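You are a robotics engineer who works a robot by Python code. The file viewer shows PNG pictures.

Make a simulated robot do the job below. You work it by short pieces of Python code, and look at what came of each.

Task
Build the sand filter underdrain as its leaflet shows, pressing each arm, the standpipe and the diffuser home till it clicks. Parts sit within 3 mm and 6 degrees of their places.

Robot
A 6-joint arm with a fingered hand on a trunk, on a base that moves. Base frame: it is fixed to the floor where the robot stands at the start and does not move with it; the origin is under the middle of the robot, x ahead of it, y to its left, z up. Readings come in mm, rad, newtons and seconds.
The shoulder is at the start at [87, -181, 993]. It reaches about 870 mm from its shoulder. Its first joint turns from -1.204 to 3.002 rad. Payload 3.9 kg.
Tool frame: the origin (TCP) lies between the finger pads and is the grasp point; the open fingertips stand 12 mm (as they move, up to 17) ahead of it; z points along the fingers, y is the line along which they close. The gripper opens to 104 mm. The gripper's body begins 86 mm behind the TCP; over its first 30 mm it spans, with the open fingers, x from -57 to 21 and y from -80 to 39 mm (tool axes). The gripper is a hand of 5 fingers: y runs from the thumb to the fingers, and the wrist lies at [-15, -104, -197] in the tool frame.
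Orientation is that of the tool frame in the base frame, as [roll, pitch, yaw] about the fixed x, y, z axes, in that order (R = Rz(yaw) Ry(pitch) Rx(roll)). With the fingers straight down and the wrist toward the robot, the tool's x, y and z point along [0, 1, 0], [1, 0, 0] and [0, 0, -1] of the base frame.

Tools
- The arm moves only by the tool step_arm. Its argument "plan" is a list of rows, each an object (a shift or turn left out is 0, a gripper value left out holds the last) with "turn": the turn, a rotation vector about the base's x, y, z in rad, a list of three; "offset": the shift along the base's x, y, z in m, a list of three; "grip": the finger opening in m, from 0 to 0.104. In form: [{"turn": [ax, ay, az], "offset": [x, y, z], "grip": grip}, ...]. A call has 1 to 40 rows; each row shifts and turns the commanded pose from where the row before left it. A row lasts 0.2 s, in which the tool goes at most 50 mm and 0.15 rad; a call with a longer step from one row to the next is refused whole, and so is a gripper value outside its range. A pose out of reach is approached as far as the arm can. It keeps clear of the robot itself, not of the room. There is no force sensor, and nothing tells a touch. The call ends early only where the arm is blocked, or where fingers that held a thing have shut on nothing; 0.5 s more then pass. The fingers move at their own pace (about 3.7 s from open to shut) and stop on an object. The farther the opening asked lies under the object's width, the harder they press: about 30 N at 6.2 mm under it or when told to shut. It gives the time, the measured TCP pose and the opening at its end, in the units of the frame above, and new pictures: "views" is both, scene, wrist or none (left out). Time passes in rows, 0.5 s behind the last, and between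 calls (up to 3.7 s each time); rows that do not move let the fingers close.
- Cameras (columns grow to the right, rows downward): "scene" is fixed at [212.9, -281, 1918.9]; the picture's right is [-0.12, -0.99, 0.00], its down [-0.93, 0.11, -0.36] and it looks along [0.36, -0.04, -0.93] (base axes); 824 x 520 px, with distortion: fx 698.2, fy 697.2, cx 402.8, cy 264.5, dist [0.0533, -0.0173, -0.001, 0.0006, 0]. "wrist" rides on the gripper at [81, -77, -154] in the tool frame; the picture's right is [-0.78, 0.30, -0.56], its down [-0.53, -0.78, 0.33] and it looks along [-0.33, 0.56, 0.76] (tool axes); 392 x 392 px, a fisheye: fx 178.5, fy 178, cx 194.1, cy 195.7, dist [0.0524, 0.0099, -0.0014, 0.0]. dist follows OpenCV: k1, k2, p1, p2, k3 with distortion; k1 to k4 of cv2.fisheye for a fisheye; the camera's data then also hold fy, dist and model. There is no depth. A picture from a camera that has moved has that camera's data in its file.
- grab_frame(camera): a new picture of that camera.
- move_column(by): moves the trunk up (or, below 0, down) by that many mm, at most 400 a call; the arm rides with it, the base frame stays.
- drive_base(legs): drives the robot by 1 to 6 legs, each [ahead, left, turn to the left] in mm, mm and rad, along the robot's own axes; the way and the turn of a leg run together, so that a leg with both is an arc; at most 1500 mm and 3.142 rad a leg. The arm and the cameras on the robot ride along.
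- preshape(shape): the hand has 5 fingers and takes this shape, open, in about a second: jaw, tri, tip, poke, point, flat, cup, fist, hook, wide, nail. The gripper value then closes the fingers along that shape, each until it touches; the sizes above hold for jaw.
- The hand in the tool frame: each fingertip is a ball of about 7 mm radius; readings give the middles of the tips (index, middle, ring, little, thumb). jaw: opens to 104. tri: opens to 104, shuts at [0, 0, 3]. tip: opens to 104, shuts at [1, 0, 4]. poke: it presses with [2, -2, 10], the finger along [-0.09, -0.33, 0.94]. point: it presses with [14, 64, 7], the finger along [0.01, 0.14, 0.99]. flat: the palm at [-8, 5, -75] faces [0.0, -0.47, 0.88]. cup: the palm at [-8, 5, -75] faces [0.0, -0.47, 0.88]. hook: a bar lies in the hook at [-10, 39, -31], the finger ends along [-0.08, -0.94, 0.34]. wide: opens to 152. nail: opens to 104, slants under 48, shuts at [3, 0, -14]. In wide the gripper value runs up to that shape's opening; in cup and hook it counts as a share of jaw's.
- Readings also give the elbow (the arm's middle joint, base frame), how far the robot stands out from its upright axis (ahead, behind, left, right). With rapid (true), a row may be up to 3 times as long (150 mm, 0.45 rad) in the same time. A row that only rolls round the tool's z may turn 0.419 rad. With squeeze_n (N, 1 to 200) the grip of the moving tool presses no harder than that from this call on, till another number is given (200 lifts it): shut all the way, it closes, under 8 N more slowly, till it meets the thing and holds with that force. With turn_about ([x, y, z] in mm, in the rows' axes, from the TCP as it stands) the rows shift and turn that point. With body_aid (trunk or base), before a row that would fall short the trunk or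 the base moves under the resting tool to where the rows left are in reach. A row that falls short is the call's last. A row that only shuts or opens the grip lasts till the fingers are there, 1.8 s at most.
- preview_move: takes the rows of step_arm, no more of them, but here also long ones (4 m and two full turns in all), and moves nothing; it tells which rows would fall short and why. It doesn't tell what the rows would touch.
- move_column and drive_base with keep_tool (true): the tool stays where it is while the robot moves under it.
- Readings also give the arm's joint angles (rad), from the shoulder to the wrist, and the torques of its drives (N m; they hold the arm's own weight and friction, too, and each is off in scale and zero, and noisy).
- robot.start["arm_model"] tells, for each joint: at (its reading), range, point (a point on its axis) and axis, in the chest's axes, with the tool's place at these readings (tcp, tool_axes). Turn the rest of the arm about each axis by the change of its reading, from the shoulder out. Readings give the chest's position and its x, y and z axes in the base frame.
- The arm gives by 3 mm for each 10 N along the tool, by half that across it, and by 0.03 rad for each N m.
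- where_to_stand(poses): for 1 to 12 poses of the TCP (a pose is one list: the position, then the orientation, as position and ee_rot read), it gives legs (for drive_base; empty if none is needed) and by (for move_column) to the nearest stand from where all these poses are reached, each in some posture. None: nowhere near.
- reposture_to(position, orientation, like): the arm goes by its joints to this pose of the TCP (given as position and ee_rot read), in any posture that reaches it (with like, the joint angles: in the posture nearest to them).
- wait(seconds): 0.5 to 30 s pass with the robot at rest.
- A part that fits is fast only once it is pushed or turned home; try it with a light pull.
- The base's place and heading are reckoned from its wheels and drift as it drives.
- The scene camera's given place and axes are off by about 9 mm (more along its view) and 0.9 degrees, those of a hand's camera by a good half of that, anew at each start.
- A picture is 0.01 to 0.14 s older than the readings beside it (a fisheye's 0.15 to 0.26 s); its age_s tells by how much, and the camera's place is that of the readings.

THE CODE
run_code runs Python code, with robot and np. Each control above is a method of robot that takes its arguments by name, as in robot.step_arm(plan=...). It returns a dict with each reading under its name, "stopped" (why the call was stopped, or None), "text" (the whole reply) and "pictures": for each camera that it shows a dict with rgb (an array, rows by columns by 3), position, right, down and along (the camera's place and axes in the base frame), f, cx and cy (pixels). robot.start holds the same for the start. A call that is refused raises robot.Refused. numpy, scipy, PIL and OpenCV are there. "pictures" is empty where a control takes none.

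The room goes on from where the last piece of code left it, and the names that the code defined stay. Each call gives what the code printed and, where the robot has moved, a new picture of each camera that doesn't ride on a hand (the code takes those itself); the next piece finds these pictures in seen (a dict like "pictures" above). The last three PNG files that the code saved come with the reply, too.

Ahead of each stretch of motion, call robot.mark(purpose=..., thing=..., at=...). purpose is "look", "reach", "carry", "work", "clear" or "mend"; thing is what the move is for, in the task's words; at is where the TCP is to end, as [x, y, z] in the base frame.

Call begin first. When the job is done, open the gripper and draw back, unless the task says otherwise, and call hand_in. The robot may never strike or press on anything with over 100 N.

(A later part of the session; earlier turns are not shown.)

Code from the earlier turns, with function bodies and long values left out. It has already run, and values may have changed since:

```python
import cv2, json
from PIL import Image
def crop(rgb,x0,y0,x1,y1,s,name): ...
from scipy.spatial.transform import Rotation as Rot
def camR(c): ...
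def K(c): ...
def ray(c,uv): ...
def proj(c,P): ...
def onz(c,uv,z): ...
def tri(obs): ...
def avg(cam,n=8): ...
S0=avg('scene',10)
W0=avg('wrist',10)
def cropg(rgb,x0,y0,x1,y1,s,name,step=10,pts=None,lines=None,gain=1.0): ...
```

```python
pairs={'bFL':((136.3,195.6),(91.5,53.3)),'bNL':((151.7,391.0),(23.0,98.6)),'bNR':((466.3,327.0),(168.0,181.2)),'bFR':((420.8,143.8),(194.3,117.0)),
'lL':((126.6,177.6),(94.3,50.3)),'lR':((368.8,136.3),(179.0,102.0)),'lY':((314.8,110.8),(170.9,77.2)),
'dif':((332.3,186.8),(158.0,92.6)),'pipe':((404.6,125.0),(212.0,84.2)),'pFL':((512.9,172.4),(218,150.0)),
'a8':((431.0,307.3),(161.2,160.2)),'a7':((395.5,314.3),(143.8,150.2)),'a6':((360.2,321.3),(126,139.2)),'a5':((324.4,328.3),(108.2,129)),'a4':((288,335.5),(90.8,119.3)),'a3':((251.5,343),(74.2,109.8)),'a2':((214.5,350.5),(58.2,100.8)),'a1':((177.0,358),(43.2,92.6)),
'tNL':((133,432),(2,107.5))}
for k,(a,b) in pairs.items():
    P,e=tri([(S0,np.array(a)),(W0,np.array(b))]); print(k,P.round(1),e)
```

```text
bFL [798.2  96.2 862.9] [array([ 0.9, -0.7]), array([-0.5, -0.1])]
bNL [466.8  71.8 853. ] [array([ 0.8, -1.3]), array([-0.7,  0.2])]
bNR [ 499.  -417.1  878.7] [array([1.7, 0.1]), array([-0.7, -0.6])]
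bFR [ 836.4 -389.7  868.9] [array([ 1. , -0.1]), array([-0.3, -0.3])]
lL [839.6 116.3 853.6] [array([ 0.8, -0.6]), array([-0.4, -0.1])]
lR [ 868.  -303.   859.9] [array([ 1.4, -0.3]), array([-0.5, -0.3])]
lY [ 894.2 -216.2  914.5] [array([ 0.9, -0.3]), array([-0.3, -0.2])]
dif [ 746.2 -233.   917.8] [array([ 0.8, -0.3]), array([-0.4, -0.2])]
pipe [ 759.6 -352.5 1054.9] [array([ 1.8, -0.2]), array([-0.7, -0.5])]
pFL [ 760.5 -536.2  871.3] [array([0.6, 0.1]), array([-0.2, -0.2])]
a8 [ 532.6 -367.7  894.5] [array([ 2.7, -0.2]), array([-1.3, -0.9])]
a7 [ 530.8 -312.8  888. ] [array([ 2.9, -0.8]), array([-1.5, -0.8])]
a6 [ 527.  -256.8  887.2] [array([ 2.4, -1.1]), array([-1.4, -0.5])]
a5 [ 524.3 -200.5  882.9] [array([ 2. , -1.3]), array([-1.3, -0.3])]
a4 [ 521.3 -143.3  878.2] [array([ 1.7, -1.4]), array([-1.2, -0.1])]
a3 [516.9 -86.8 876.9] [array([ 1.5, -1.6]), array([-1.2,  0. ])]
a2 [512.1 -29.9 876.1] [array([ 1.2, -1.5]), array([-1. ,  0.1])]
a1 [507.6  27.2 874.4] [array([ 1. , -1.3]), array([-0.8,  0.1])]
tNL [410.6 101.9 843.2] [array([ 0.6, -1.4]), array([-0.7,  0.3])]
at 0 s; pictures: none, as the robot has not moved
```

```python
from scipy.optimize import least_squares
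AM=robot.start['arm_model']
q0=np.array(AM['at']); QR=np.array(AM['range']); AP=np.array(AM['point']); AX=np.array(AM['axis']); T0=np.array(AM['tcp']); R0=np.array(AM['tool_axes']).T
J=[0,1,3,4,5,6]
def rv(v):
    return cv2.Rodrigues(np.array(v,float))[0]
def fk(q,full=False):
    R=np.eye(3); t=np.zeros(3); pts=[];axs=[]
    for j in J:
        a=AX[j]/np.linalg.norm(AX[j]); pts.append(R@AP[j]+t); axs.append(R@a)
        Rj=rv(a*(q[j]-q0[j])); t=t+R@(AP[j]-Rj@AP[j]); R=R@Rj
    if full: return R@T0+t,R@R0,np.array(pts),np.array(axs)
    return R@T0+t,R@R0
st=robot.start
Cp=np.array(st['chest position']); CR=np.array(st['chest axes']).T
p,R=fk(np.array(st['joint angles'])); print(CR@p+Cp, CR@R)
p,R,pts,axs=fk(np.zeros(7),True); print(p,R,pts,axs,sep='\n')
RD=np.array([[0,1,0],[1,0,0],[0,0,-1.]]).T
def Rz(d): return rv([0,0,np.radians(d)])
def Rtool(yaw,roll=0): return Rz(yaw)@RD@rv([np.radians(roll),0,0])
def rpy(R): return Rot.from_matrix(R).as_euler('xyz')
print(onz(S0,[(512.9,172.4),(608.3,154),(640.3,242.3),(539.5,262)],870))
print(onz(S0,[(133,432),(752,305),(632,10)],860))
H=np.array([685,-625,905.])
poses=[]
for k in range(-1,7):
    a=4+45*k; d=Rz(a)@[1,0,0]
    poses.append(list(H-110*d)+list(rpy(Rtool(a-90))))
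for i,P in enumerate(poses): 
    r=robot.where_to_stand(poses=[[float(x) for x in P]]); print(i-1,r['text'])
print(robot.where_to_stand(poses=[[float(x) for x in P] for P in poses]))
```

```text
[ 294.632 -410.175 1124.038] [[-0.     1.     0.002]
 [ 1.     0.    -0.004]
 [-0.004  0.002 -1.   ]]
[   3.995 -227.328 -852.74 ]
[[ 0.001  0.799 -0.601]
 [ 1.    -0.003 -0.002]
 [-0.004 -0.601 -0.799]]
[[  38.6   -107.8      1.2  ]
 [  38.565 -177.5      1.486]
 [  68.691 -178.674 -329.399]
 [  38.882 -179.029 -426.375]
 [  39.018 -241.55  -632.248]
 [  39.086 -241.716 -687.257]]
[[-0.001 -1.     0.004]
 [-1.     0.001 -0.001]
 [-0.001 -1.     0.004]
 [ 0.001 -0.004 -1.   ]
 [-0.001 -1.     0.004]
 [ 0.001 -0.004 -1.   ]]
[[ 761.46  -535.509  870.   ]
 [ 776.248 -702.499  870.   ]
 [ 609.422 -717.008  870.   ]
 [ 595.286 -549.19   870.   ]]
[[ 405.557   96.723  860.   ]
 [ 487.124 -867.026  860.   ]
 [1076.676 -817.084  860.   ]]
-1 legs: [[150.0, -75.0, 0.0]]
by: 0.0
0 legs: [[75.0, -75.0, 0.0]]
by: 0.0
1 legs: [[75.0, -150.0, 0.0]]
by: 0.0
2 legs: [[150.0, -225.0, 0.0]]
by: 0.0
3 legs: [[300.0, -225.0, 0.0]]
by: 0.0
4 legs: [[300.0, -300.0, 0.0]]
by: 0.0
5 legs: [[300.0, -225.0, 0.0]]
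by: 0.0
6 legs: [[225.0, -225.0, 0.0], [0.0, 0.0, 0.262]]
by: 0.0
{'stopped': None, 'text': 'legs: None\nby: None', 'legs': None, 'by': None, 'pictures': {}}
at 0 s; pictures: scene
```

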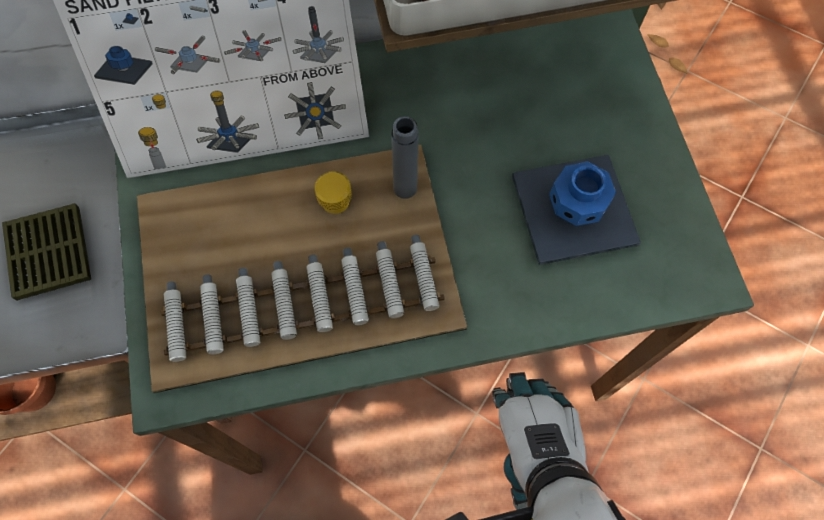

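```python
def ik(p,R,qi,Cp,CR,it=40):
    pt=CR.T@(p-Cp); Rt=CR.T@R; q=np.array(qi,float)
    for i in range(it):
        pc,Rc,pts,axs=fk(q,True)
        e=np.r_[pt-pc,200*cv2.Rodrigues(Rt@Rc.T)[0].ravel()]
        if np.linalg.norm(e)<0.3: return q
        Jm=np.vstack([np.cross(axs,pc-pts).T,200*axs.T])
        dq=Jm.T@np.linalg.solve(Jm@Jm.T+25*np.eye(6),e)
        m=np.abs(dq).max()
        if m>0.5: dq*=0.5/m
        q[J]+=dq
    return None
def wrap(q): return (q+np.pi)%(2*np.pi)-np.pi
def margin(q): return min((q[J]-QR[J,0]).min(),(QR[J,1]-q[J]).min())
def chest(bx,by,hd,h,tilt=None):
    if tilt is None: tilt=17*max(0,1-h/200)
    Rb=Rz(hd); return Rb@np.array([49,-3,1004+h])+[bx,by,0], Rb@rv([0,np.radians(tilt),0])
rng=np.random.default_rng(0)
def allik(p,R,Cp,CR,n=16):
    out=[]
    for i in range(n):
        qi=rng.uniform(QR[:,0],QR[:,1]); q=ik(p,R,qi,Cp,CR)
        if q is None: continue
        q=wrap(q)
        if margin(q)>0 and not any(np.abs(q-o).max()<.05 for o in out): out.append(q)
    return out
import time; t=time.time()
for (bx,by,hd,h) in [(170,-280,0,300)]:
    C=chest(bx,by,hd,h)
    for nm,pp,yaw in [('a1A',[565,30,885],94),('a1B',[565,30,885],-86),('a4B',[575,-140,885],-86),('a8A',[590,-365,885],94),('a8B',[590,-365,885],-86)]+[(f'{g}{k}',H-120*(Rz(4+45*k)@[1,0,0]),4+45*k+(90 if g=='A' else -90)) for g in 'AB' for k in range(-3,5)]:
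        so=allik(np.array(pp,float),Rtool(yaw),*C)
        print(nm,yaw,[list(s[J].round(2)) for s in so] and np.array(so)[:,J].round(2).tolist())
print(time.time()-t)
```

```text
a1A 94 []
a1B -86 []
a4B -86 []
a8A 94 [[0.12, 0.18, 1.75, -2.28, 1.83, 1.72]]
a8B -86 []
A-3 -41 [[0.32, -0.12, 1.6, -0.52, -1.42, 0.67]]
A-2 4 [[0.02, 0.02, 2.08, 0.06, -1.46, -0.05], [0.03, 0.55, 1.96, -2.64, 1.29, -3.0]]
A-1 49 [[-1.06, 2.36, 1.84, -1.93, -0.32, -2.76], [-0.25, 0.79, 2.22, 1.04, -1.19, -0.42], [-0.2, 0.94, 1.83, -1.79, 1.03, 2.36], [-1.02, 2.4, 2.2, 2.25, 0.37, -0.66]]
A0 94 [[-1.09, 2.02, 1.63, -0.16, 0.76, 0.7], [-0.09, 1.02, 1.88, 1.65, -1.52, -1.37]]
A1 139 []
A2 184 []
A3 229 [[0.98, 0.16, 0.43, -0.45, -1.76, 2.13], [0.94, 0.35, 0.67, 2.74, 1.89, -1.25]]
A4 274 [[0.65, 0.0, 1.03, -0.64, -1.62, 1.44], [0.63, 0.22, 1.27, 2.68, 1.76, -1.89]]
B-3 -221 [[1.19, 0.12, 0.18, 0.41, -1.91, -2.52]]
B-2 -176 []
B-1 -131 []
B0 -86 [[-0.07, 0.09, 2.04, -0.58, -1.88, 1.3], [-1.14, 2.55, 2.31, 0.86, -1.06, -2.94]]
B1 -41 [[-0.33, 1.29, 1.94, -2.57, 1.11, -1.85], [-1.01, 2.33, 1.95, -2.66, 0.71, -0.63], [-0.34, 0.8, 2.09, 0.17, -1.32, 1.14], [-0.99, 1.79, 2.09, 0.18, -0.91, 2.25]]
B2 4 [[-1.07, 2.27, 1.7, 2.5, 0.23, -0.29], [-0.04, 0.9, 1.73, 0.87, -0.98, 0.07], [0.0, 1.03, 1.36, -1.89, 0.85, 2.8], [-1.11, 2.26, 1.38, -2.15, -0.2, -1.92]]
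B3 49 [[0.6, 0.6, 1.11, 1.07, -1.48, -1.08], [0.67, 0.68, 0.66, -1.97, 1.37, 1.66]]
B4 94 []
0.9479451179504395
at 0 s; pictures: none, as the robot has not moved
```

```python
RACK=[np.array([565+3.9*i,27-56.4*i,885.]) for i in range(8)]
def best(p,R,C,br=-1):
    for qi in ([0.3,0.3,0,1.5,0,-1.4,0],[0.3,0.5,0,1.5,0.8,-1.4,-1.5],[0.3,0.1,0,1.5,-0.5,-1.4,1.5]):
        q=ik(p,R,qi,*C,it=25)
        if q is None: continue
        q=wrap(q)
        if q[5]<0 and q[1]<1.45 and q[3]>0: 
            return min(margin(q),q[3]-0.4,1.35-q[1]),q
    return -1,None
def evalstand(bx,by,hd,h,roll=0,C=None):
    if C is None: C=chest(bx,by,hd,h)
    mr={g:[best(RACK[i],Rtool(4+(90 if g=='A' else -90),roll),C)[0] for i in range(8)] for g in 'AB'}
    ms={g:[best(H-125*(Rz(4+45*k)@[1,0,0]),Rtool(4+45*k+(90 if g=='A' else -90),roll),C)[0] for k in range(-3,5)] for g in 'AB'}
    return mr,ms
from scipy.optimize import linear_sum_assignment
def score(mr,ms):
    M=np.maximum(np.minimum.outer(mr['A'],ms['A']),np.minimum.outer(mr['B'],ms['B']))
    r,c=linear_sum_assignment(np.exp(-15*M)); return M[r,c].min(),M[r,c].mean()
t=time.time(); res=[]
for hd in (0,20,40):
  for by in (-150,-230,-310,-390,-470):
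    for bx in (90,160):
      for h in (320,):
        mr,ms=evalstand(bx,by,hd,h); res.append((score(mr,ms),bx,by,hd,h))
res.sort(reverse=True)
for r in res[:12]: print(np.round(r[0],2),r[1:])
print(time.time()-t)
mr,ms=evalstand(*res[0][1:]); 
for g in 'AB': print(g,np.round(mr[g],2),np.round(ms[g],2))
```

```text
[-0.24 -0.11] (90, -390, 20, 320)
[-0.4  -0.22] (160, -390, 20, 320)
[-0.47 -0.12] (160, -310, 20, 320)
[-0.62 -0.43] (160, -310, 0, 320)
[-1.   -0.11] (90, -470, 40, 320)
[-1.   -0.13] (90, -310, 20, 320)
[-1.   -0.23] (90, -390, 40, 320)
[-1.   -0.24] (160, -230, 20, 320)
[-1.   -0.25] (90, -150, 20, 320)
[-1.   -0.25] (90, -150, 0, 320)
[-1.   -0.26] (160, -150, 0, 320)
[-1.   -0.28] (90, -470, 20, 320)
3.5499908924102783
A [-0.24 -0.22 -0.18 -0.11 -0.01  0.12  0.22  0.24] [ 0.52  0.55  0.32 -1.    0.04 -0.04 -1.    0.38]
B [-1.   -1.   -1.   -0.27 -0.25 -0.21 -0.15 -0.06] [-1.   -0.36 -0.39 -0.03  0.18 -0.09  0.49 -1.  ]
at 0 s; pictures: none, as the robot has not moved
```

```python
def best(p,R,C,br=-1):
    seeds=([0.3,0.3,0,1.5,0,-1.4,0],[0.3,0.5,0,1.5,0.8,-1.4,-1.5],[0.3,0.1,0,1.5,-0.5,-1.4,1.5]) if br<0 else ([0.3,0.3,0,1.5,3.1,1.4,3.1],[0.3,0.5,0,1.5,-2.3,1.4,1.6],[0.3,0.1,0,1.5,2.6,1.4,-1.6])
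    for qi in seeds:
        q=ik(p,R,qi,*C,it=20)
        if q is None: continue
        q=wrap(q)
        if q[5]*br>0 and q[1]<1.45 and q[3]>0: 
            return min(margin(q),q[3]-0.4,1.35-q[1]),q
    return -1,None
def evalstand(bx,by,hd,h,rolls=(0,20),br=-1,C=None):
    if C is None: C=chest(bx,by,hd,h)
    mr={(g,ro):[best(RACK[i],Rtool(4+(90 if g=='A' else -90),ro),C,br)[0] for i in range(8)] for g in 'AB' for ro in rolls}
    ms={(g,ro):[best(H-125*(Rz(4+45*k)@[1,0,0]),Rtool(4+45*k+(90 if g=='A' else -90),ro),C,br)[0] for k in range(-3,5)] for g in 'AB' for ro in rolls}
    return mr,ms
def score(mr,ms):
    M=np.max([np.minimum.outer(mr[k],ms[k]) for k in mr],axis=0)
    r,c=linear_sum_assignment(np.exp(-15*M)); return M[r,c].min(),M[r,c].mean()
t=time.time(); res=[]
for br in (-1,1):
 for hd in (0,15,30):
  for by in (-150,-230,-310,-390):
    for bx in (90,160):
      for h in (320,):
        mr,ms=evalstand(bx,by,hd,h,br=br); res.append((score(mr,ms),bx,by,hd,h,(0,20),br))
res.sort(reverse=True)
for r in res[:12]: print(np.round(r[0],2),r[1:])
print(time.time()-t)
for r in res[:2]:
  mr,ms=evalstand(*r[1:]); 
  for g in mr: print(g,np.round(mr[g],2),np.round(ms[g],2))
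```

```text
[-0.07  0.12] (90, -390, 30, 320, (0, 20), 1)
[-0.14  0.05] (90, -390, 30, 320, (0, 20), -1)
[-0.2   0.08] (90, -310, 15, 320, (0, 20), 1)
[-0.23 -0.01] (160, -310, 15, 320, (0, 20), 1)
[-0.24 -0.05] (160, -390, 15, 320, (0, 20), 1)
[-0.29 -0.06] (90, -310, 15, 320, (0, 20), -1)
[-0.29 -0.15] (90, -390, 15, 320, (0, 20), -1)
[-0.35 -0.06] (160, -230, 0, 320, (0, 20), 1)
[-0.4 -0.1] (160, -310, 0, 320, (0, 20), 1)
[-0.46 -0.28] (160, -390, 15, 320, (0, 20), -1)
[-0.47 -0.21] (160, -310, 15, 320, (0, 20), -1)
[-0.62 -0.38] (160, -310, 0, 320, (0, 20), -1)
8.487075090408325
('A', 0) [0.05 0.1  0.18 0.3  0.44 0.54 0.6  0.69] [-0.13  0.25 -1.   -1.    0.11  0.   -0.24 -0.23]
('A', 20) [-0.25 -0.28 -0.23 -0.15 -0.03  0.12  0.26  0.33] [ 0.24  0.4  -1.   -1.   -1.    0.14  0.3   0.15]
('B', 0) [-1.   -1.   -1.   -0.07 -0.1  -0.12 -0.16 -0.21] [-1.   -0.25 -0.38  0.14 -1.   -1.    0.26 -1.  ]
('B', 20) [-1.   -0.02  0.01 -0.01 -0.08 -0.13 -0.17 -0.25] [ 0.21  0.    0.14 -1.   -1.   -1.    0.28  0.08]
('A', 0) [-0.11 -0.07 -0.01  0.09  0.22  0.31  0.37  0.49] [ 0.45  0.44 -1.   -1.   -0.08 -0.13  0.06  0.28]
('A', 20) [-0.15 -0.13 -0.1  -0.04  0.04  0.15  0.1   0.1 ] [ 0.31  0.4  -1.   -1.   -1.    0.14  0.16  0.27]
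('B', 0) [-1.   -1.   -1.   -0.15 -0.11 -0.06  0.02  0.02] [-0.05 -0.4  -0.5  -0.08 -1.   -1.    0.13 -1.  ]
('B', 20) [-1.   -0.19 -0.18 -0.14 -0.09 -0.    0.01 -0.04] [ 0.07 -0.19 -0.14 -1.   -1.   -1.    0.36  0.36]
at 0 s; pictures: none, as the robot has not moved
```

```python
def wsmap(h,roll,name,z=900):
    C=chest(0,0,0,h); xs=np.arange(750,149,-30); ys=np.arange(300,-751,-30); rows=[]
    for br in (-1,1):
        tiles=[]
        for yaw in (-135,-90,-45,0,45,90,135):
            M=np.array([[best(np.array([x,y,z*1.]),Rtool(yaw,roll),C,br)[0] for y in ys] for x in xs])
            im=np.zeros(M.shape+(3,),np.uint8); im[M>-0.9]=(90,0,0); im[M>0]=(200,100,0); im[M>0.1]=(220,220,0); im[M>0.25]=(0,200,0)
            im=cv2.resize(im,None,fx=10,fy=10,interpolation=cv2.INTER_NEAREST)
            for x in (300,600): cv2.line(im,(0,(750-x)//3+5),(400,(750-x)//3+5),(120,120,255),1)
            for y in (0,-300,-600): cv2.line(im,((300-y)//3+5,0),((300-y)//3+5,400),(120,120,255),1)
            cv2.putText(im,f'{br} {yaw}',(5,15),0,.5,(255,255,255),1); im[-1]=255; im[:,-1]=255
            tiles.append(im)
        rows.append(np.vstack(tiles))
    return np.hstack(rows)
t=time.time()
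Image.fromarray(np.hstack([wsmap(320,0,''),wsmap(200,0,'')])).save('a.png'); print(time.time()-t)
```

```text
106.12030076980591
at 0 s; pictures: a.png
```

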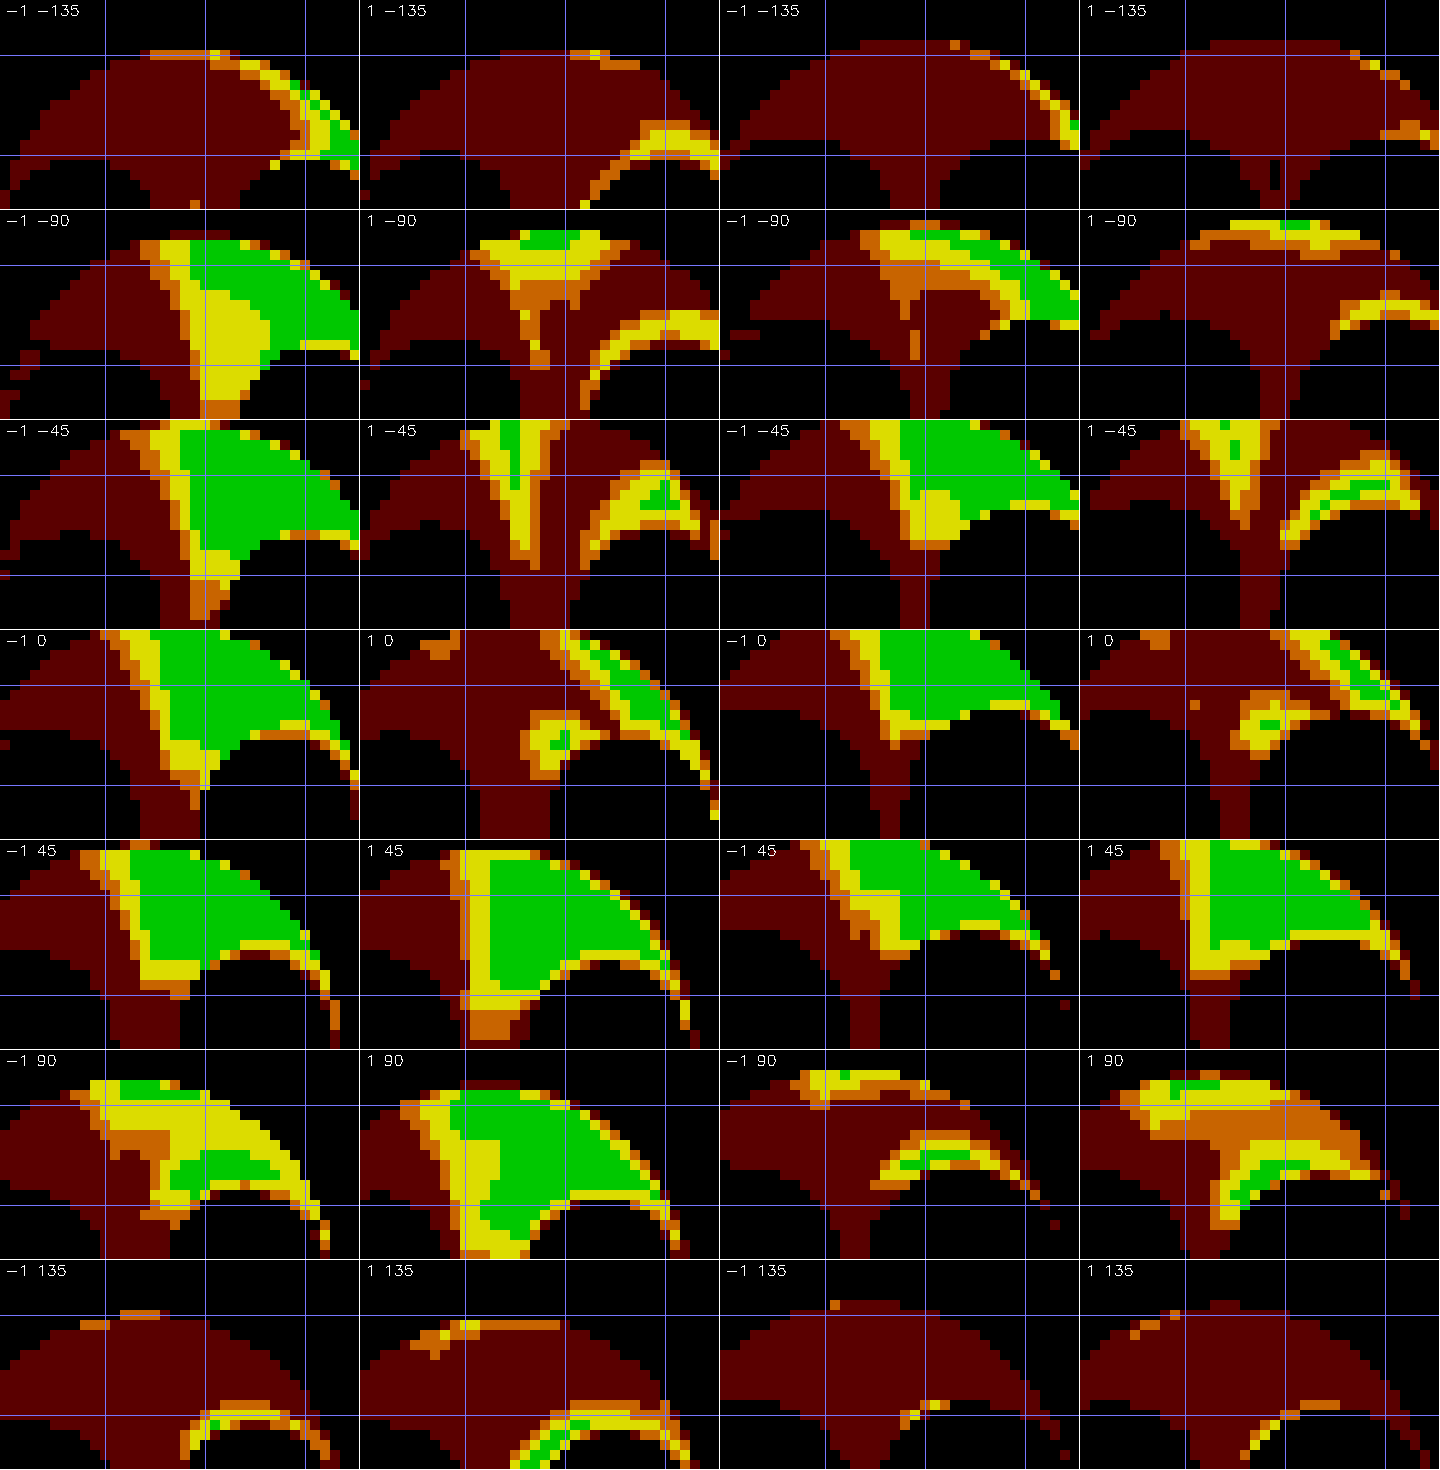

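```python
AXn=[AX[j]/np.linalg.norm(AX[j]) for j in J]
def skew(a): return np.array([[0,-a[2],a[1]],[a[2],0,-a[0]],[-a[1],a[0],0]])
SK=[skew(a) for a in AXn]; SK2=[s@s for s in SK]
def fkb(Q):
    n=len(Q); R=np.tile(np.eye(3),(n,1,1)); t=np.zeros((n,3)); pts=np.zeros((n,6,3)); axs=np.zeros((n,6,3))
    for i,j in enumerate(J):
        pts[:,i]=R@AP[j]+t; axs[:,i]=R@AXn[i]; d=(Q[:,i]-q0[j])[:,None,None]
        R=R@(np.eye(3)+np.sin(d)*SK[i]+(1-np.cos(d))*SK2[i]); t=pts[:,i]-R@AP[j]
    return R@T0+t,R@R0,pts,axs
def ikb(pt,Rt,Q,it=14):
    Q=np.array(Q,float)
    for i in range(it):
        pc,Rc,pts,axs=fkb(Q)
        e=np.c_[pt-pc,200*Rot.from_matrix(Rt@Rc.transpose(0,2,1)).as_rotvec()]
        Jt=np.concatenate([np.cross(axs,pc[:,None]-pts),200*axs],2)
        dq=(Jt@np.linalg.solve(Jt.transpose(0,2,1)@Jt+25*np.eye(6),e[:,:,None]))[:,:,0]
        Q+=dq*np.minimum(1,0.5/(np.abs(dq).max(1)+1e-9))[:,None]
    return wrap(Q),np.linalg.norm(e,axis=1)<1
def bestb(P,R,Cp,CR):
    pt=(P-Cp)@CR; Rt=CR.T@R
    yaw=np.arctan2(Rt[:,1,1],Rt[:,0,1])
    Q=np.c_[0*yaw+.3,0.3+0.1*yaw,0*yaw+1.5,0.6*np.sin(yaw),0*yaw-1.5,-yaw]
    Q,ok=ikb(pt,Rt,Q)
    m=np.minimum((Q-QR[J,0]).min(1),(QR[J,1]-Q).min(1)); m=np.minimum(m,np.minimum(Q[:,2]-0.35,1.4-Q[:,1]))
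    m[~ok|(Q[:,4]>0)]=-1
    return m,Q
def Rtool(yaw,roll=0,pitch=0): return Rz(yaw)@RD@rv([np.radians(roll),0,0])@rv([0,np.radians(pitch),0])
TIL=[(r,p) for r in (0,10,20) for p in (-20,-10,0,10,20)]
KS=list(range(-3,5))
PP=[];RR=[]
for g in (90,-90):
  for (r,p) in TIL:
    for i in range(8): PP.append(RACK[i]+[0,0,30]); RR.append(Rtool(4+g,r,p))
    for k in KS: PP.append(H-125*(Rz(4+45*k)@[1,0,0])+[0,0,15]); RR.append(Rtool(4+45*k+g,r,p))
PP=np.array(PP);RR=np.array(RR)
def ev(C):
    m,Q=bestb(PP,RR,*C); m=m.reshape(2,len(TIL),2,8)
    return np.minimum(m[:,:,0,:,None],m[:,:,1,None,:])   # g,tilt,slot,socket
t=time.time(); ST=[];MM=[]
for h in (270,335):
 for hd in (-15,0,15,30,45):
  for by in range(50,-551,-60):
   for gap in (300,370,440):
    bx=414-0.0846*by-gap; ST.append((round(bx),by,hd,h)); MM.append(ev(chest(bx,by,hd,h)))
MM=np.array(MM); print(time.time()-t)
def show(sel):
    B=MM[:,:,sel].max((1,2))
    print(B.max(0).round(2))
    sc=[]
    for s in range(len(ST)):
        r,c=linear_sum_assignment(np.exp(-15*B[s])); sc.append(B[s][r,c].min())
    for s in np.argsort(sc)[::-1][:4]: print(ST[s],round(sc[s],2))
show([TIL.index((0,0))]); show([i for i,(r,p) in enumerate(TIL) if r<=10 and abs(p)<=10]); show(list(range(len(TIL))))
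```

```text
10.31058144569397
[[0.36 0.25 0.24 0.11 0.14 0.09 0.07 0.34]
 [0.42 0.29 0.25 0.12 0.14 0.11 0.07 0.36]
 [0.5  0.33 0.25 0.17 0.16 0.11 0.14 0.34]
 [0.5  0.41 0.25 0.21 0.18 0.11 0.14 0.36]
 [0.5  0.5  0.28 0.25 0.18 0.11 0.14 0.36]
 [0.6  0.5  0.3  0.3  0.18 0.11 0.14 0.39]
 [0.6  0.56 0.36 0.32 0.26 0.14 0.14 0.44]
 [0.59 0.61 0.36 0.36 0.3  0.17 0.16 0.48]]
(155, -490, 30, 335) -0.27
(75, -370, 15, 335) -0.28
(75, -370, 15, 270) -0.34
(140, -310, 15, 335) -0.44
[[0.41 0.34 0.34 0.26 0.14 0.09 0.24 0.39]
 [0.48 0.37 0.34 0.22 0.14 0.11 0.24 0.48]
 [0.5  0.39 0.34 0.22 0.16 0.13 0.28 0.47]
 [0.51 0.47 0.34 0.32 0.25 0.13 0.27 0.44]
 [0.52 0.5  0.36 0.33 0.25 0.15 0.28 0.49]
 [0.61 0.58 0.41 0.36 0.26 0.15 0.28 0.49]
 [0.63 0.63 0.42 0.43 0.29 0.15 0.33 0.57]
 [0.62 0.63 0.42 0.46 0.37 0.19 0.32 0.49]]
(5, -370, 30, 335) 0.05
(10, -430, 30, 335) -0.04
(10, -430, 30, 270) -0.1
(80, -430, 30, 335) -0.11
[[0.43 0.41 0.34 0.26 0.15 0.1  0.24 0.45]
 [0.5  0.46 0.34 0.27 0.22 0.12 0.28 0.48]
 [0.53 0.52 0.34 0.29 0.23 0.23 0.35 0.47]
 [0.53 0.6  0.36 0.39 0.25 0.23 0.36 0.46]
 [0.52 0.65 0.41 0.41 0.25 0.24 0.42 0.49]
 [0.61 0.67 0.45 0.41 0.27 0.24 0.45 0.49]
 [0.63 0.67 0.49 0.49 0.35 0.23 0.33 0.57]
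 [0.62 0.67 0.5  0.6  0.4  0.23 0.33 0.53]]
(15, -490, 45, 335) 0.09
(75, -370, 30, 335) 0.06
(5, -370, 30, 270) 0.06
(5, -370, 30, 335) 0.05
at 0 s; pictures: none, as the robot has not moved
```

```python
robot.mark(purpose='reach',thing='arm',at=[296,-415,1446])
r=robot.move_column(by=325); print(r['text'])
W1=avg('wrist',8); S1=avg('scene',3); print(S1['position'])
W0['rd']=robot.start; W1['rd']=r
cropg(W1['rgb'],0,0,392,392,3,'a.png',step=20)
```

```text
time_s: 4.5
position: [294.1, -414.2, 1446.1]
ee_rot: [3.14, -0.004, 1.571]
grip_width: 103.8
shape: jaw
fingertips: [[6.2, 57.9, 2.9], [-10.8, 58.7, 4.5], [-27.9, 58.8, -0.3], [-42.7, 57.1, -19.3], [-0.2, -58.5, 2.2]]
joint angles: [0.73, 2.1, 0.0, 2.058, 2.082, -1.407, 0.422]
joint torques: [2.01, 8.62, 0.3, -3.4, -0.85, 0.89, -0.04]
elbow: [-80.0, -466.4, 1484.9]
trunk travel left (down, up): [-444.0, 14.0]
robot x, y, heading: [-1.1, -1.0, -0.004]
stands out: [370.0, 284.0, 284.0, 551.0]
chest position: [-30.6, -5.0, 1340.9]
chest axes: [[1.0, 0.0, 0.0], [0.0, 1.0, 0.0038], [0.0, -0.0038, 1.0]]
[ 212.9 -281.  1918.9]
at 5 s; pictures: scene, a.png
```

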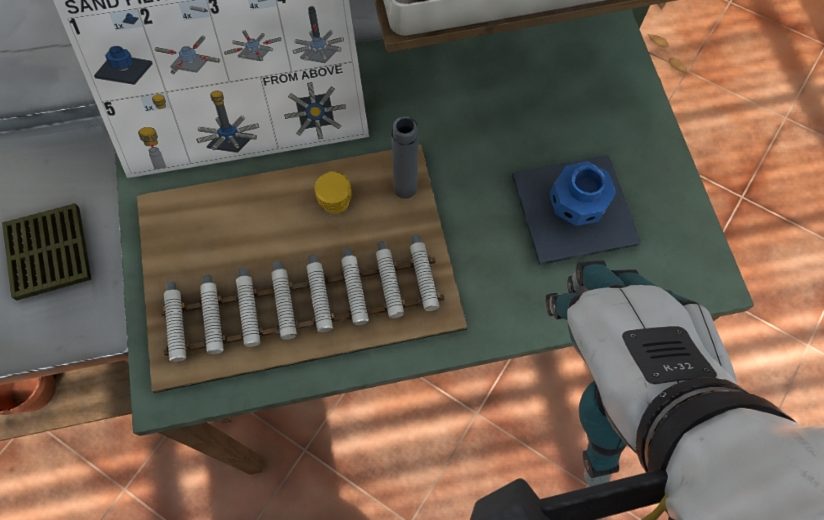

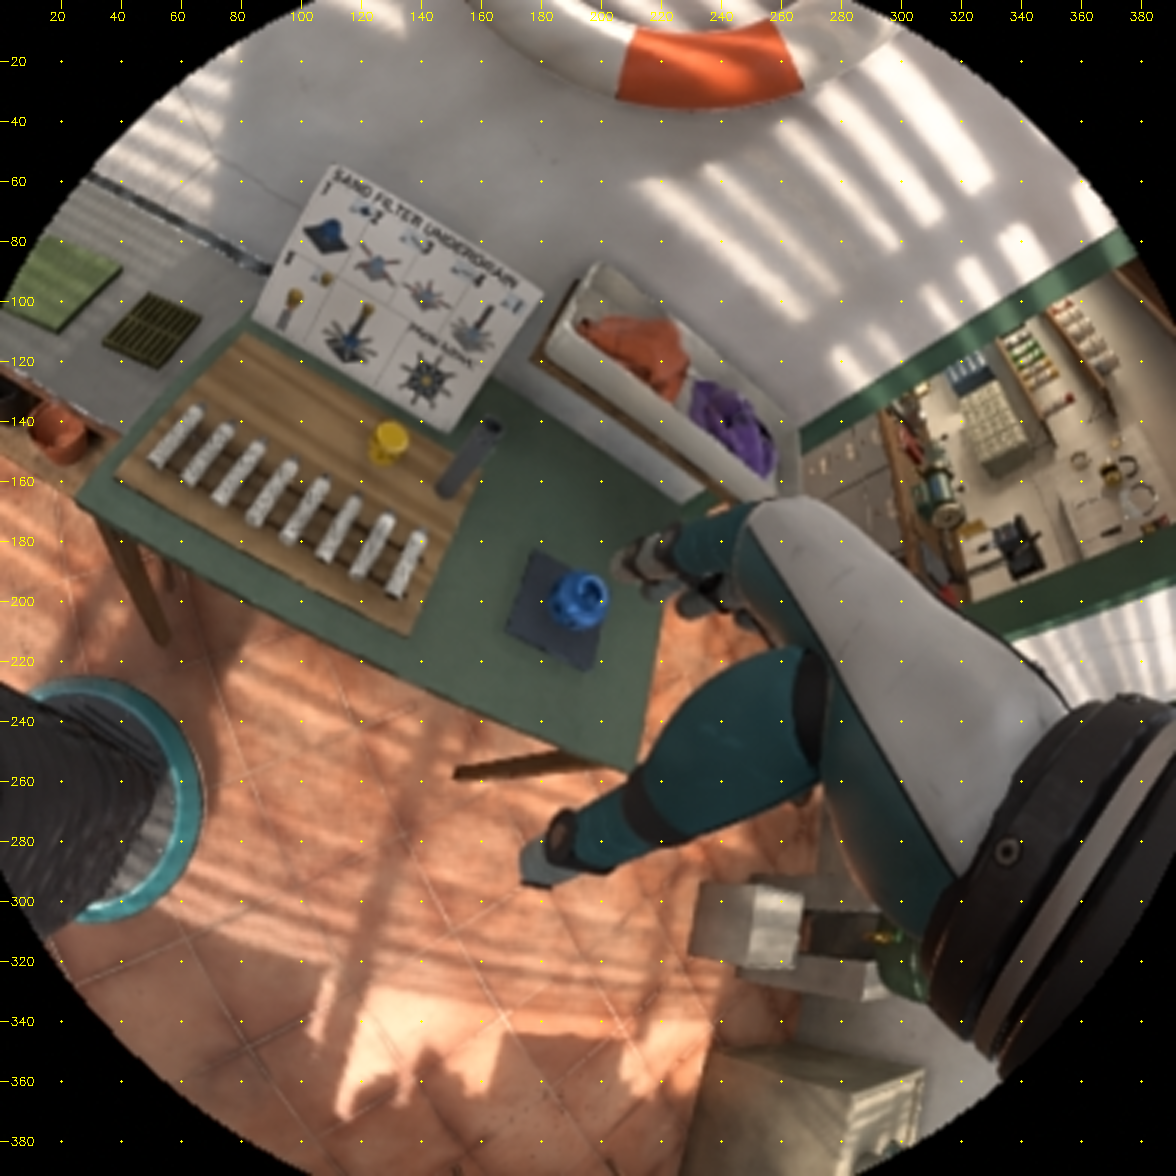

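```python
cropg(W1['rgb'],20,90,170,220,9,'a.png')
cropg(W1['rgb'],130,70,270,270,7,'b.png')
cropg(S0['rgb'],350,0,700,80,4,'c.png',gain=1.5)
```

```text
at 5 s; pictures: a.png, b.png, c.png
```

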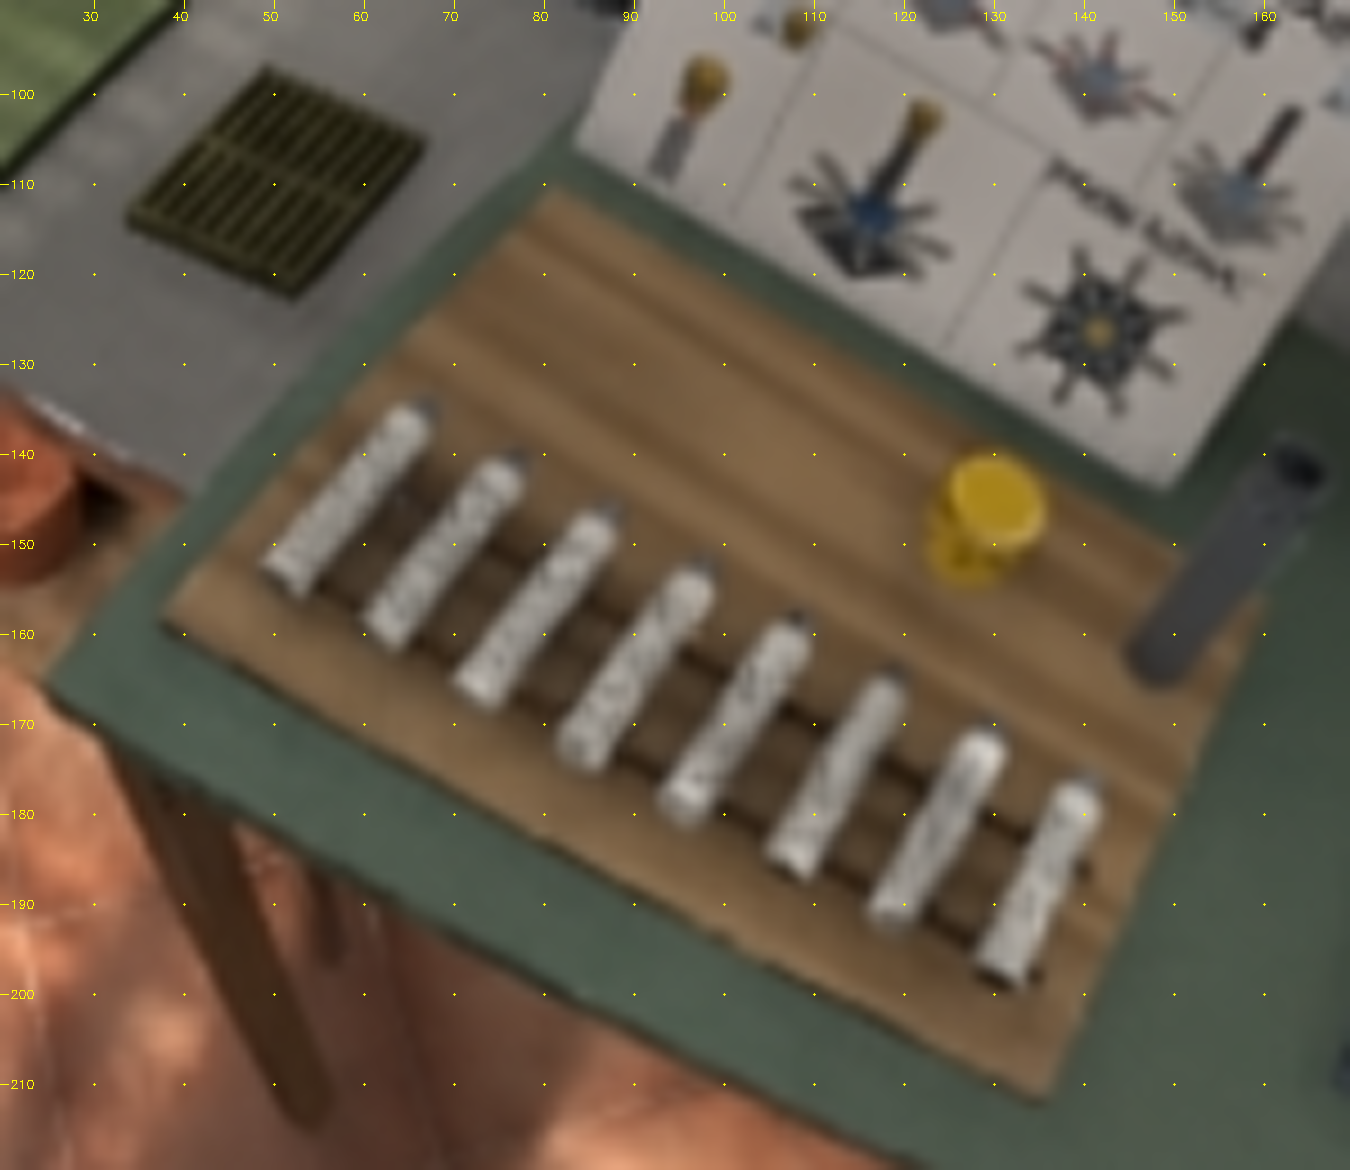

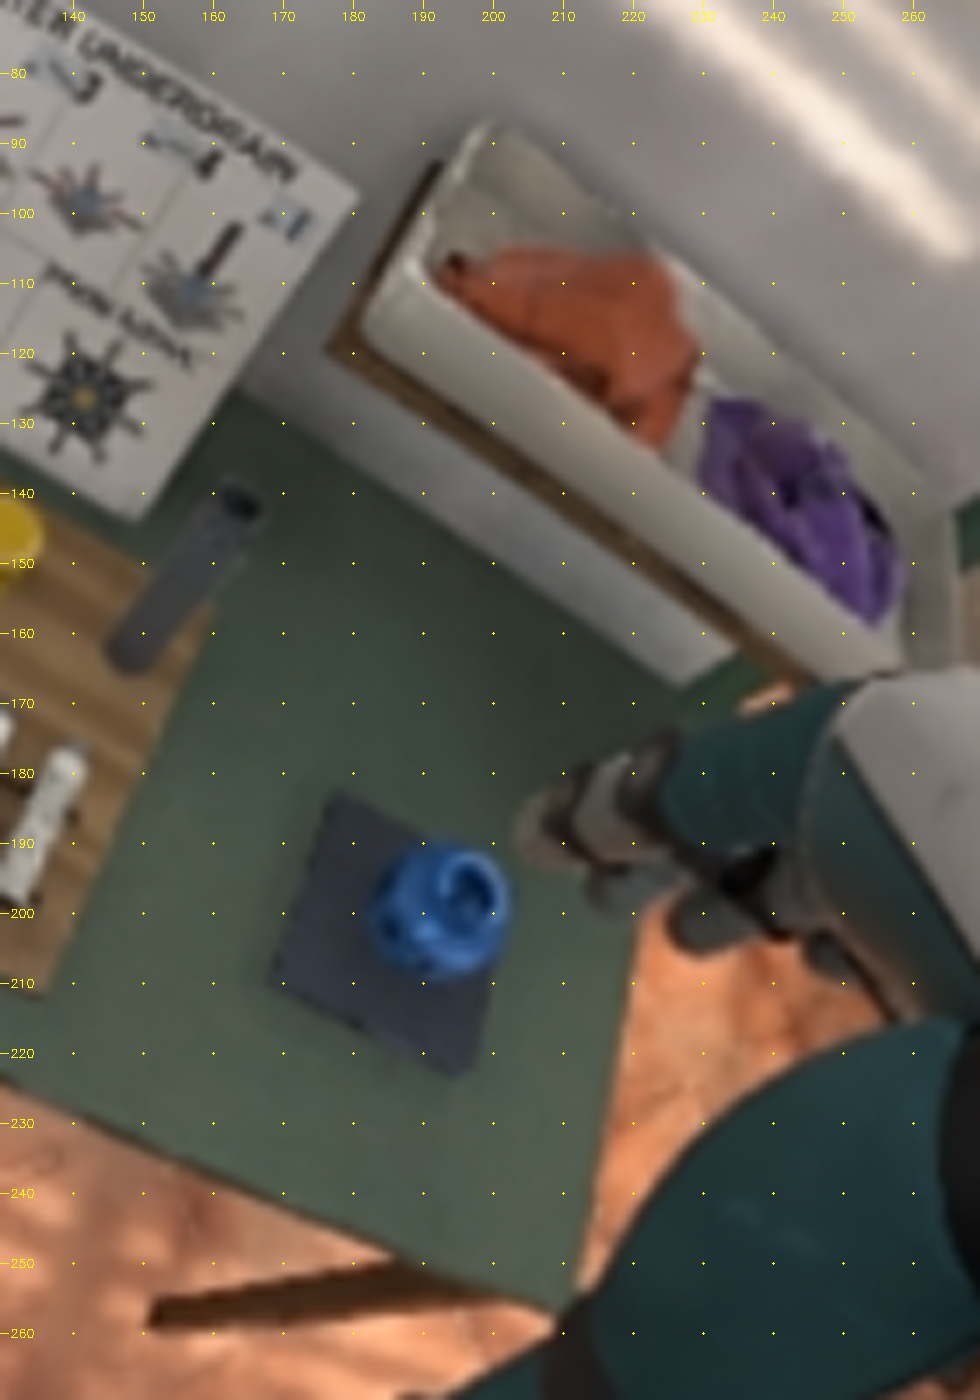

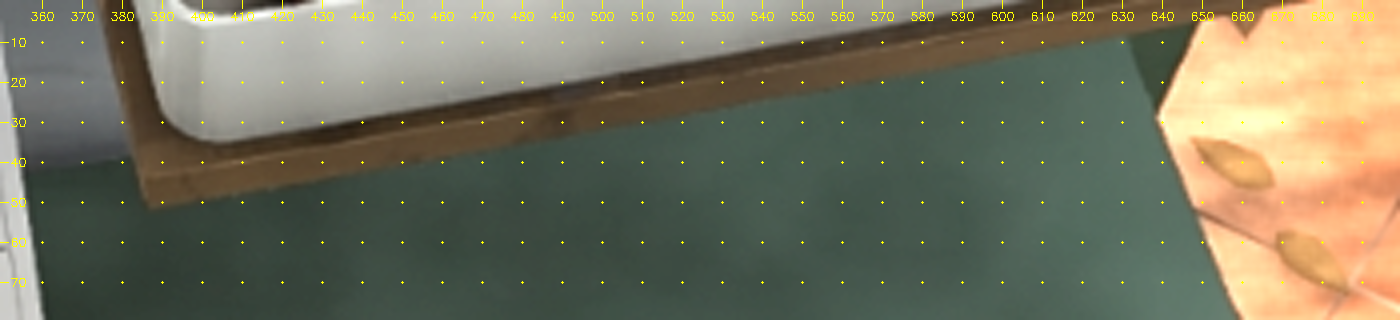

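```python
OBS={'S0':{k:v[0] for k,v in pairs.items() if k[0]!='a'},'W0':{k:v[1] for k,v in pairs.items() if k[0]!='a'}}
OBS['W1']={'bFL':(81,110.3),'bNL':(37.2,158.2),'bNR':(136,211.8),'bFR':(160.7,156.3),'lL':(83.1,105.8),'lR':(149,144.3),'lY':(141.6,126.3),'dif':(130.3,145.2),'pipe':(163.8,141.4),'pFL':(177.4,182.1),'pNL':(168.3,210),'pNR':(196.3,224),'tNL':(24.5,165.8),'tNR':(211.5,258.3),'hub':(196.6,196.5),'shelf':(175.8,119.5)}
OBS['S0'].update({'pNL':(539.5,262),'pNR':(640.3,242.3),'tNR':(752.5,305),'hub':(588.4,179.4),'shelf':(386.5,51.7)})
OBS['W0'].update({'shelf':(227.5,58)})
def adjS(c,x):
    d=dict(c); R=rv(x[3:6])@camR(c); d['position']=c['position']+x[:3]; d['right'],d['down'],d['along']=R.T; return d
def adjW(c,x):
    d=dict(c); R=camR(c); d['position']=c['position']+R@x[:3]; R=R@rv(x[3:6]); d['right'],d['down'],d['along']=R.T; return d
CAM={'S0':S0,'W0':W0,'W1':W1}
names=list(OBS['W1'])
X0=np.array([tri([(CAM[c],np.array(OBS[c][n])) for c in OBS if n in OBS[c]])[0] for n in names])
def resid(x):
    P=dict(zip(names,x[12:].reshape(-1,3))); r=[x[:3]/6,x[3:6]/.01,x[6:9]/3.5,x[9:12]/.006]
    for c in OBS:
        cc=adjS(CAM[c],x[:6]) if c[0]=='S' else adjW(CAM[c],x[6:12])
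        for n in OBS[c]: r.append((proj(cc,P[n])-OBS[c][n])/.4)
    for grp in (['bFL','bNL','bNR','bFR'],['pFL','pNL','pNR'],['tNL','tNR'],['lL','lR']):
        z=np.array([P[g][2] for g in grp]); r.append((z-z.mean())/.3)
    return np.concatenate(r)
so=least_squares(resid,np.r_[np.zeros(12),X0.ravel()],x_scale='jac',loss='soft_l1')
print(so.x[:12],so.cost)
sd=np.sqrt(np.diag(np.linalg.inv(so.jac.T@so.jac)))
for n,p,s in zip(names,so.x[12:].reshape(-1,3),sd[12:].reshape(-1,3)): print(n,p.round(1),s.round(1))
XS=so.x[:6].copy(); XW=so.x[6:12].copy(); Sa=adjS(S0,XS)
print(onz(Sa,[pairs['a1'][0],pairs['a8'][0],(171.8,292),(417,244.5)],880))
```

```text
[-2.018 -5.332 -2.437 -0.003 -0.008  0.006 -0.427 -1.64  -0.699  0.002  0.005  0.002] 13.847213844570698
bFL [799.3  91.4 867.8] [6.6 5.8 4.1]
bNL [465.4  60.3 867.8] [5.2 4.7 4.1]
bNR [ 509.9 -422.8  867.8] [4.7 4.3 4.1]
bFR [ 846.2 -393.1  867.8] [6.3 5.4 4.1]
lL [839.5 110.9 860.4] [6.9 6.  4.5]
lR [ 876.  -305.3  860.4] [6.5 5.5 4.5]
lY [ 899.3 -218.7  917.6] [6.5 5.6 4.7]
dif [ 750.8 -236.7  921. ] [5.7 5.  4.8]
pipe [ 764.9 -354.7 1056.9] [5.  4.9 4.2]
pFL [ 773.  -542.1  866.3] [6.3 5.3 5.3]
pNL [ 605.1 -556.7  866.3] [5.4 4.8 5.3]
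pNR [ 620.5 -725.5  866.3] [5.8 5.3 5.3]
tNL [410.6  90.4 854.9] [5.3 5.1 5.1]
tNR [ 498.7 -878.4  854.9] [5.9 5.6 5.1]
hub [ 704.1 -637.4  946.2] [10.   7.8 16.4]
shelf [ 834.2 -337.6 1133.5] [5.  5.1 4. ]
[[ 508.402   19.96   880.   ]
 [ 544.21  -371.243  880.   ]
 [ 615.693   28.524  880.   ]
 [ 652.7   -362.607  880.   ]]
at 5 s; pictures: none, as the robot has not moved
```

```python
octv=[(565,165.3),(587.2,160.6),(608,171.5),(615.8,190.5),(604,210),(581,214.6),(560,202.8),(553.8,183)]
holes=[(554,198.5),(567.8,214.5),(590.2,218.2)]
plc=[(512.9,172.4),(608.3,154),(640.3,242.3),(539.5,262)]
def u2(a): a=np.radians(a); return np.array([np.cos(a),np.sin(a),0.])
ZH=np.array([0,0,1.])
def f(x):
    cx,cy,a,hw,ap,zt,zb,zs,zn,a2=x; c=np.array([cx,cy,0]); r=[]
    for i,uv in enumerate(plc): r.append(proj(Sa,c+hw*2**.5*u2(a+45-90*i)+866.3*ZH)-uv)
    for i,uv in enumerate(octv): r.append(proj(Sa,c+ap/np.cos(np.pi/8)*u2(a2+22.5-45*i)+zt*ZH)-uv)
    for i,uv in zip((4,5,6,7),[(598.7,221.3),(576,225.8),(554.8,213.7),(548.7,194)]): r.append(proj(Sa,c+ap/np.cos(np.pi/8)*u2(a2+22.5-45*i)+zb*ZH)-uv)
    for i,uv in enumerate(holes): r.append(proj(Sa,c+ap*u2(a2+90+45*i)+zs*ZH)-uv)
    r.append(proj(Sa,c+zn*ZH)-(588.4,179.4))
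    return np.concatenate(r)
so=least_squares(f,[697,-634,5,85,45,930,890,910,950,5]); print(so.x,np.abs(so.fun).max())
```

```text
[ 697.437 -633.161    5.162   84.487   45.027  933.683  893.965  912.967  958.916    5.607] 1.5371681489380649
at 5 s; pictures: none, as the robot has not moved
```

```python
H=np.array([697.4,-633.2,913.5]); A0=5.2
RACK=[np.array([508.4,20,887.])+55*u2(A0)+i*56.1*u2(A0-90) for i in range(8)]
def chest(bx,by,hd,h=325):
    Rb=Rz(hd); return Rb@np.array([-29.5,-4,1341+h-325])+[bx,by,0], Rb
TIL=[(r,p) for r in (0,10,20) for p in (-20,-10,0,10,20)]
PP=[];RR=[]
for g in (90,-90):
  for (r,p) in TIL:
    for dz,rad in ((0,100),(60,130)):
      for i in range(8): PP.append(RACK[i]+[0,0,dz+5]); RR.append(Rtool(A0+g,r,p))
      for k in KS: PP.append(H-rad*u2(A0+45*k)+[0,0,dz*.7+5]); RR.append(Rtool(A0+45*k+g,r,p))
PP=np.array(PP);RR=np.array(RR)
def ev(C):
    m,Q=bestb(PP,RR,*C); m=m.reshape(2,len(TIL),2,2,8).min(2)
    return np.minimum(m[:,:,0,:,None],m[:,:,1,None,:])
t=time.time(); ST=[];MM=[]
for hd in (0,10,20,27,34,41,48,55):
  for by in range(-100,-621,-40):
   for gap in (300,340,380,420,460):
    bx=419-0.091*by-gap; ST.append((round(bx),by,hd)); MM.append(ev(chest(bx,by,hd)))
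MM=np.array(MM); print(time.time()-t)
show([TIL.index((0,0))]); show([i for i,(r,p) in enumerate(TIL) if r<=10 and abs(p)<=10]);show([i for i,(r,p) in enumerate(TIL) if abs(p)<=10]); show(list(range(len(TIL))))
```

```text
29.794434785842896
[[0.45 0.38 0.21 0.15 0.05 0.01 0.13 0.33]
 [0.54 0.41 0.31 0.19 0.05 0.02 0.13 0.36]
 [0.56 0.43 0.3  0.19 0.09 0.02 0.13 0.36]
 [0.54 0.5  0.38 0.31 0.12 0.03 0.13 0.39]
 [0.55 0.55 0.42 0.35 0.15 0.1  0.13 0.4 ]
 [0.57 0.59 0.44 0.38 0.21 0.1  0.13 0.4 ]
 [0.6  0.58 0.54 0.4  0.21 0.14 0.06 0.43]
 [0.6  0.59 0.51 0.43 0.25 0.14 0.05 0.43]]
(154, -380, 27) -0.55
(164, -500, 20) -1.0
(1, -460, 20) -1.0
(41, -460, 20) -1.0
[[0.45 0.41 0.22 0.15 0.09 0.03 0.24 0.41]
 [0.54 0.45 0.32 0.19 0.13 0.07 0.28 0.43]
 [0.56 0.47 0.39 0.21 0.19 0.11 0.28 0.45]
 [0.54 0.53 0.4  0.32 0.2  0.14 0.26 0.45]
 [0.58 0.58 0.42 0.35 0.2  0.14 0.26 0.47]
 [0.6  0.59 0.49 0.38 0.27 0.18 0.27 0.5 ]
 [0.6  0.62 0.54 0.4  0.29 0.19 0.31 0.51]
 [0.6  0.64 0.53 0.43 0.3  0.21 0.31 0.47]]
(114, -380, 27) -0.17
(146, -300, 20) -0.19
(110, -340, 20) -0.24
(150, -340, 20) -0.26
[[0.45 0.41 0.22 0.15 0.09 0.03 0.24 0.41]
 [0.54 0.45 0.32 0.19 0.13 0.07 0.28 0.43]
 [0.56 0.47 0.39 0.21 0.21 0.19 0.28 0.45]
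 [0.54 0.53 0.4  0.32 0.25 0.19 0.26 0.45]
 [0.58 0.58 0.42 0.35 0.25 0.19 0.27 0.47]
 [0.6  0.59 0.49 0.38 0.27 0.23 0.27 0.5 ]
 [0.6  0.62 0.54 0.4  0.29 0.22 0.31 0.51]
 [0.6  0.64 0.53 0.43 0.33 0.21 0.34 0.47]]
(74, -380, 34) 0.0
(106, -300, 27) -0.07
(77, -420, 41) -0.08
(114, -380, 34) -0.08
[[0.47 0.41 0.26 0.15 0.09 0.07 0.31 0.41]
 [0.54 0.49 0.32 0.19 0.13 0.09 0.28 0.43]
 [0.56 0.54 0.41 0.21 0.21 0.19 0.28 0.45]
 [0.54 0.57 0.41 0.32 0.25 0.19 0.27 0.45]
 [0.58 0.64 0.45 0.35 0.26 0.19 0.29 0.47]
 [0.6  0.67 0.49 0.39 0.27 0.23 0.31 0.5 ]
 [0.6  0.72 0.54 0.4  0.35 0.25 0.35 0.51]
 [0.6  0.69 0.55 0.45 0.35 0.24 0.34 0.48]]
(106, -300, 27) 0.02
(74, -380, 34) 0.0
(103, -260, 27) -0.0
(117, -420, 41) -0.0
at 5 s; pictures: none, as the robot has not moved
```

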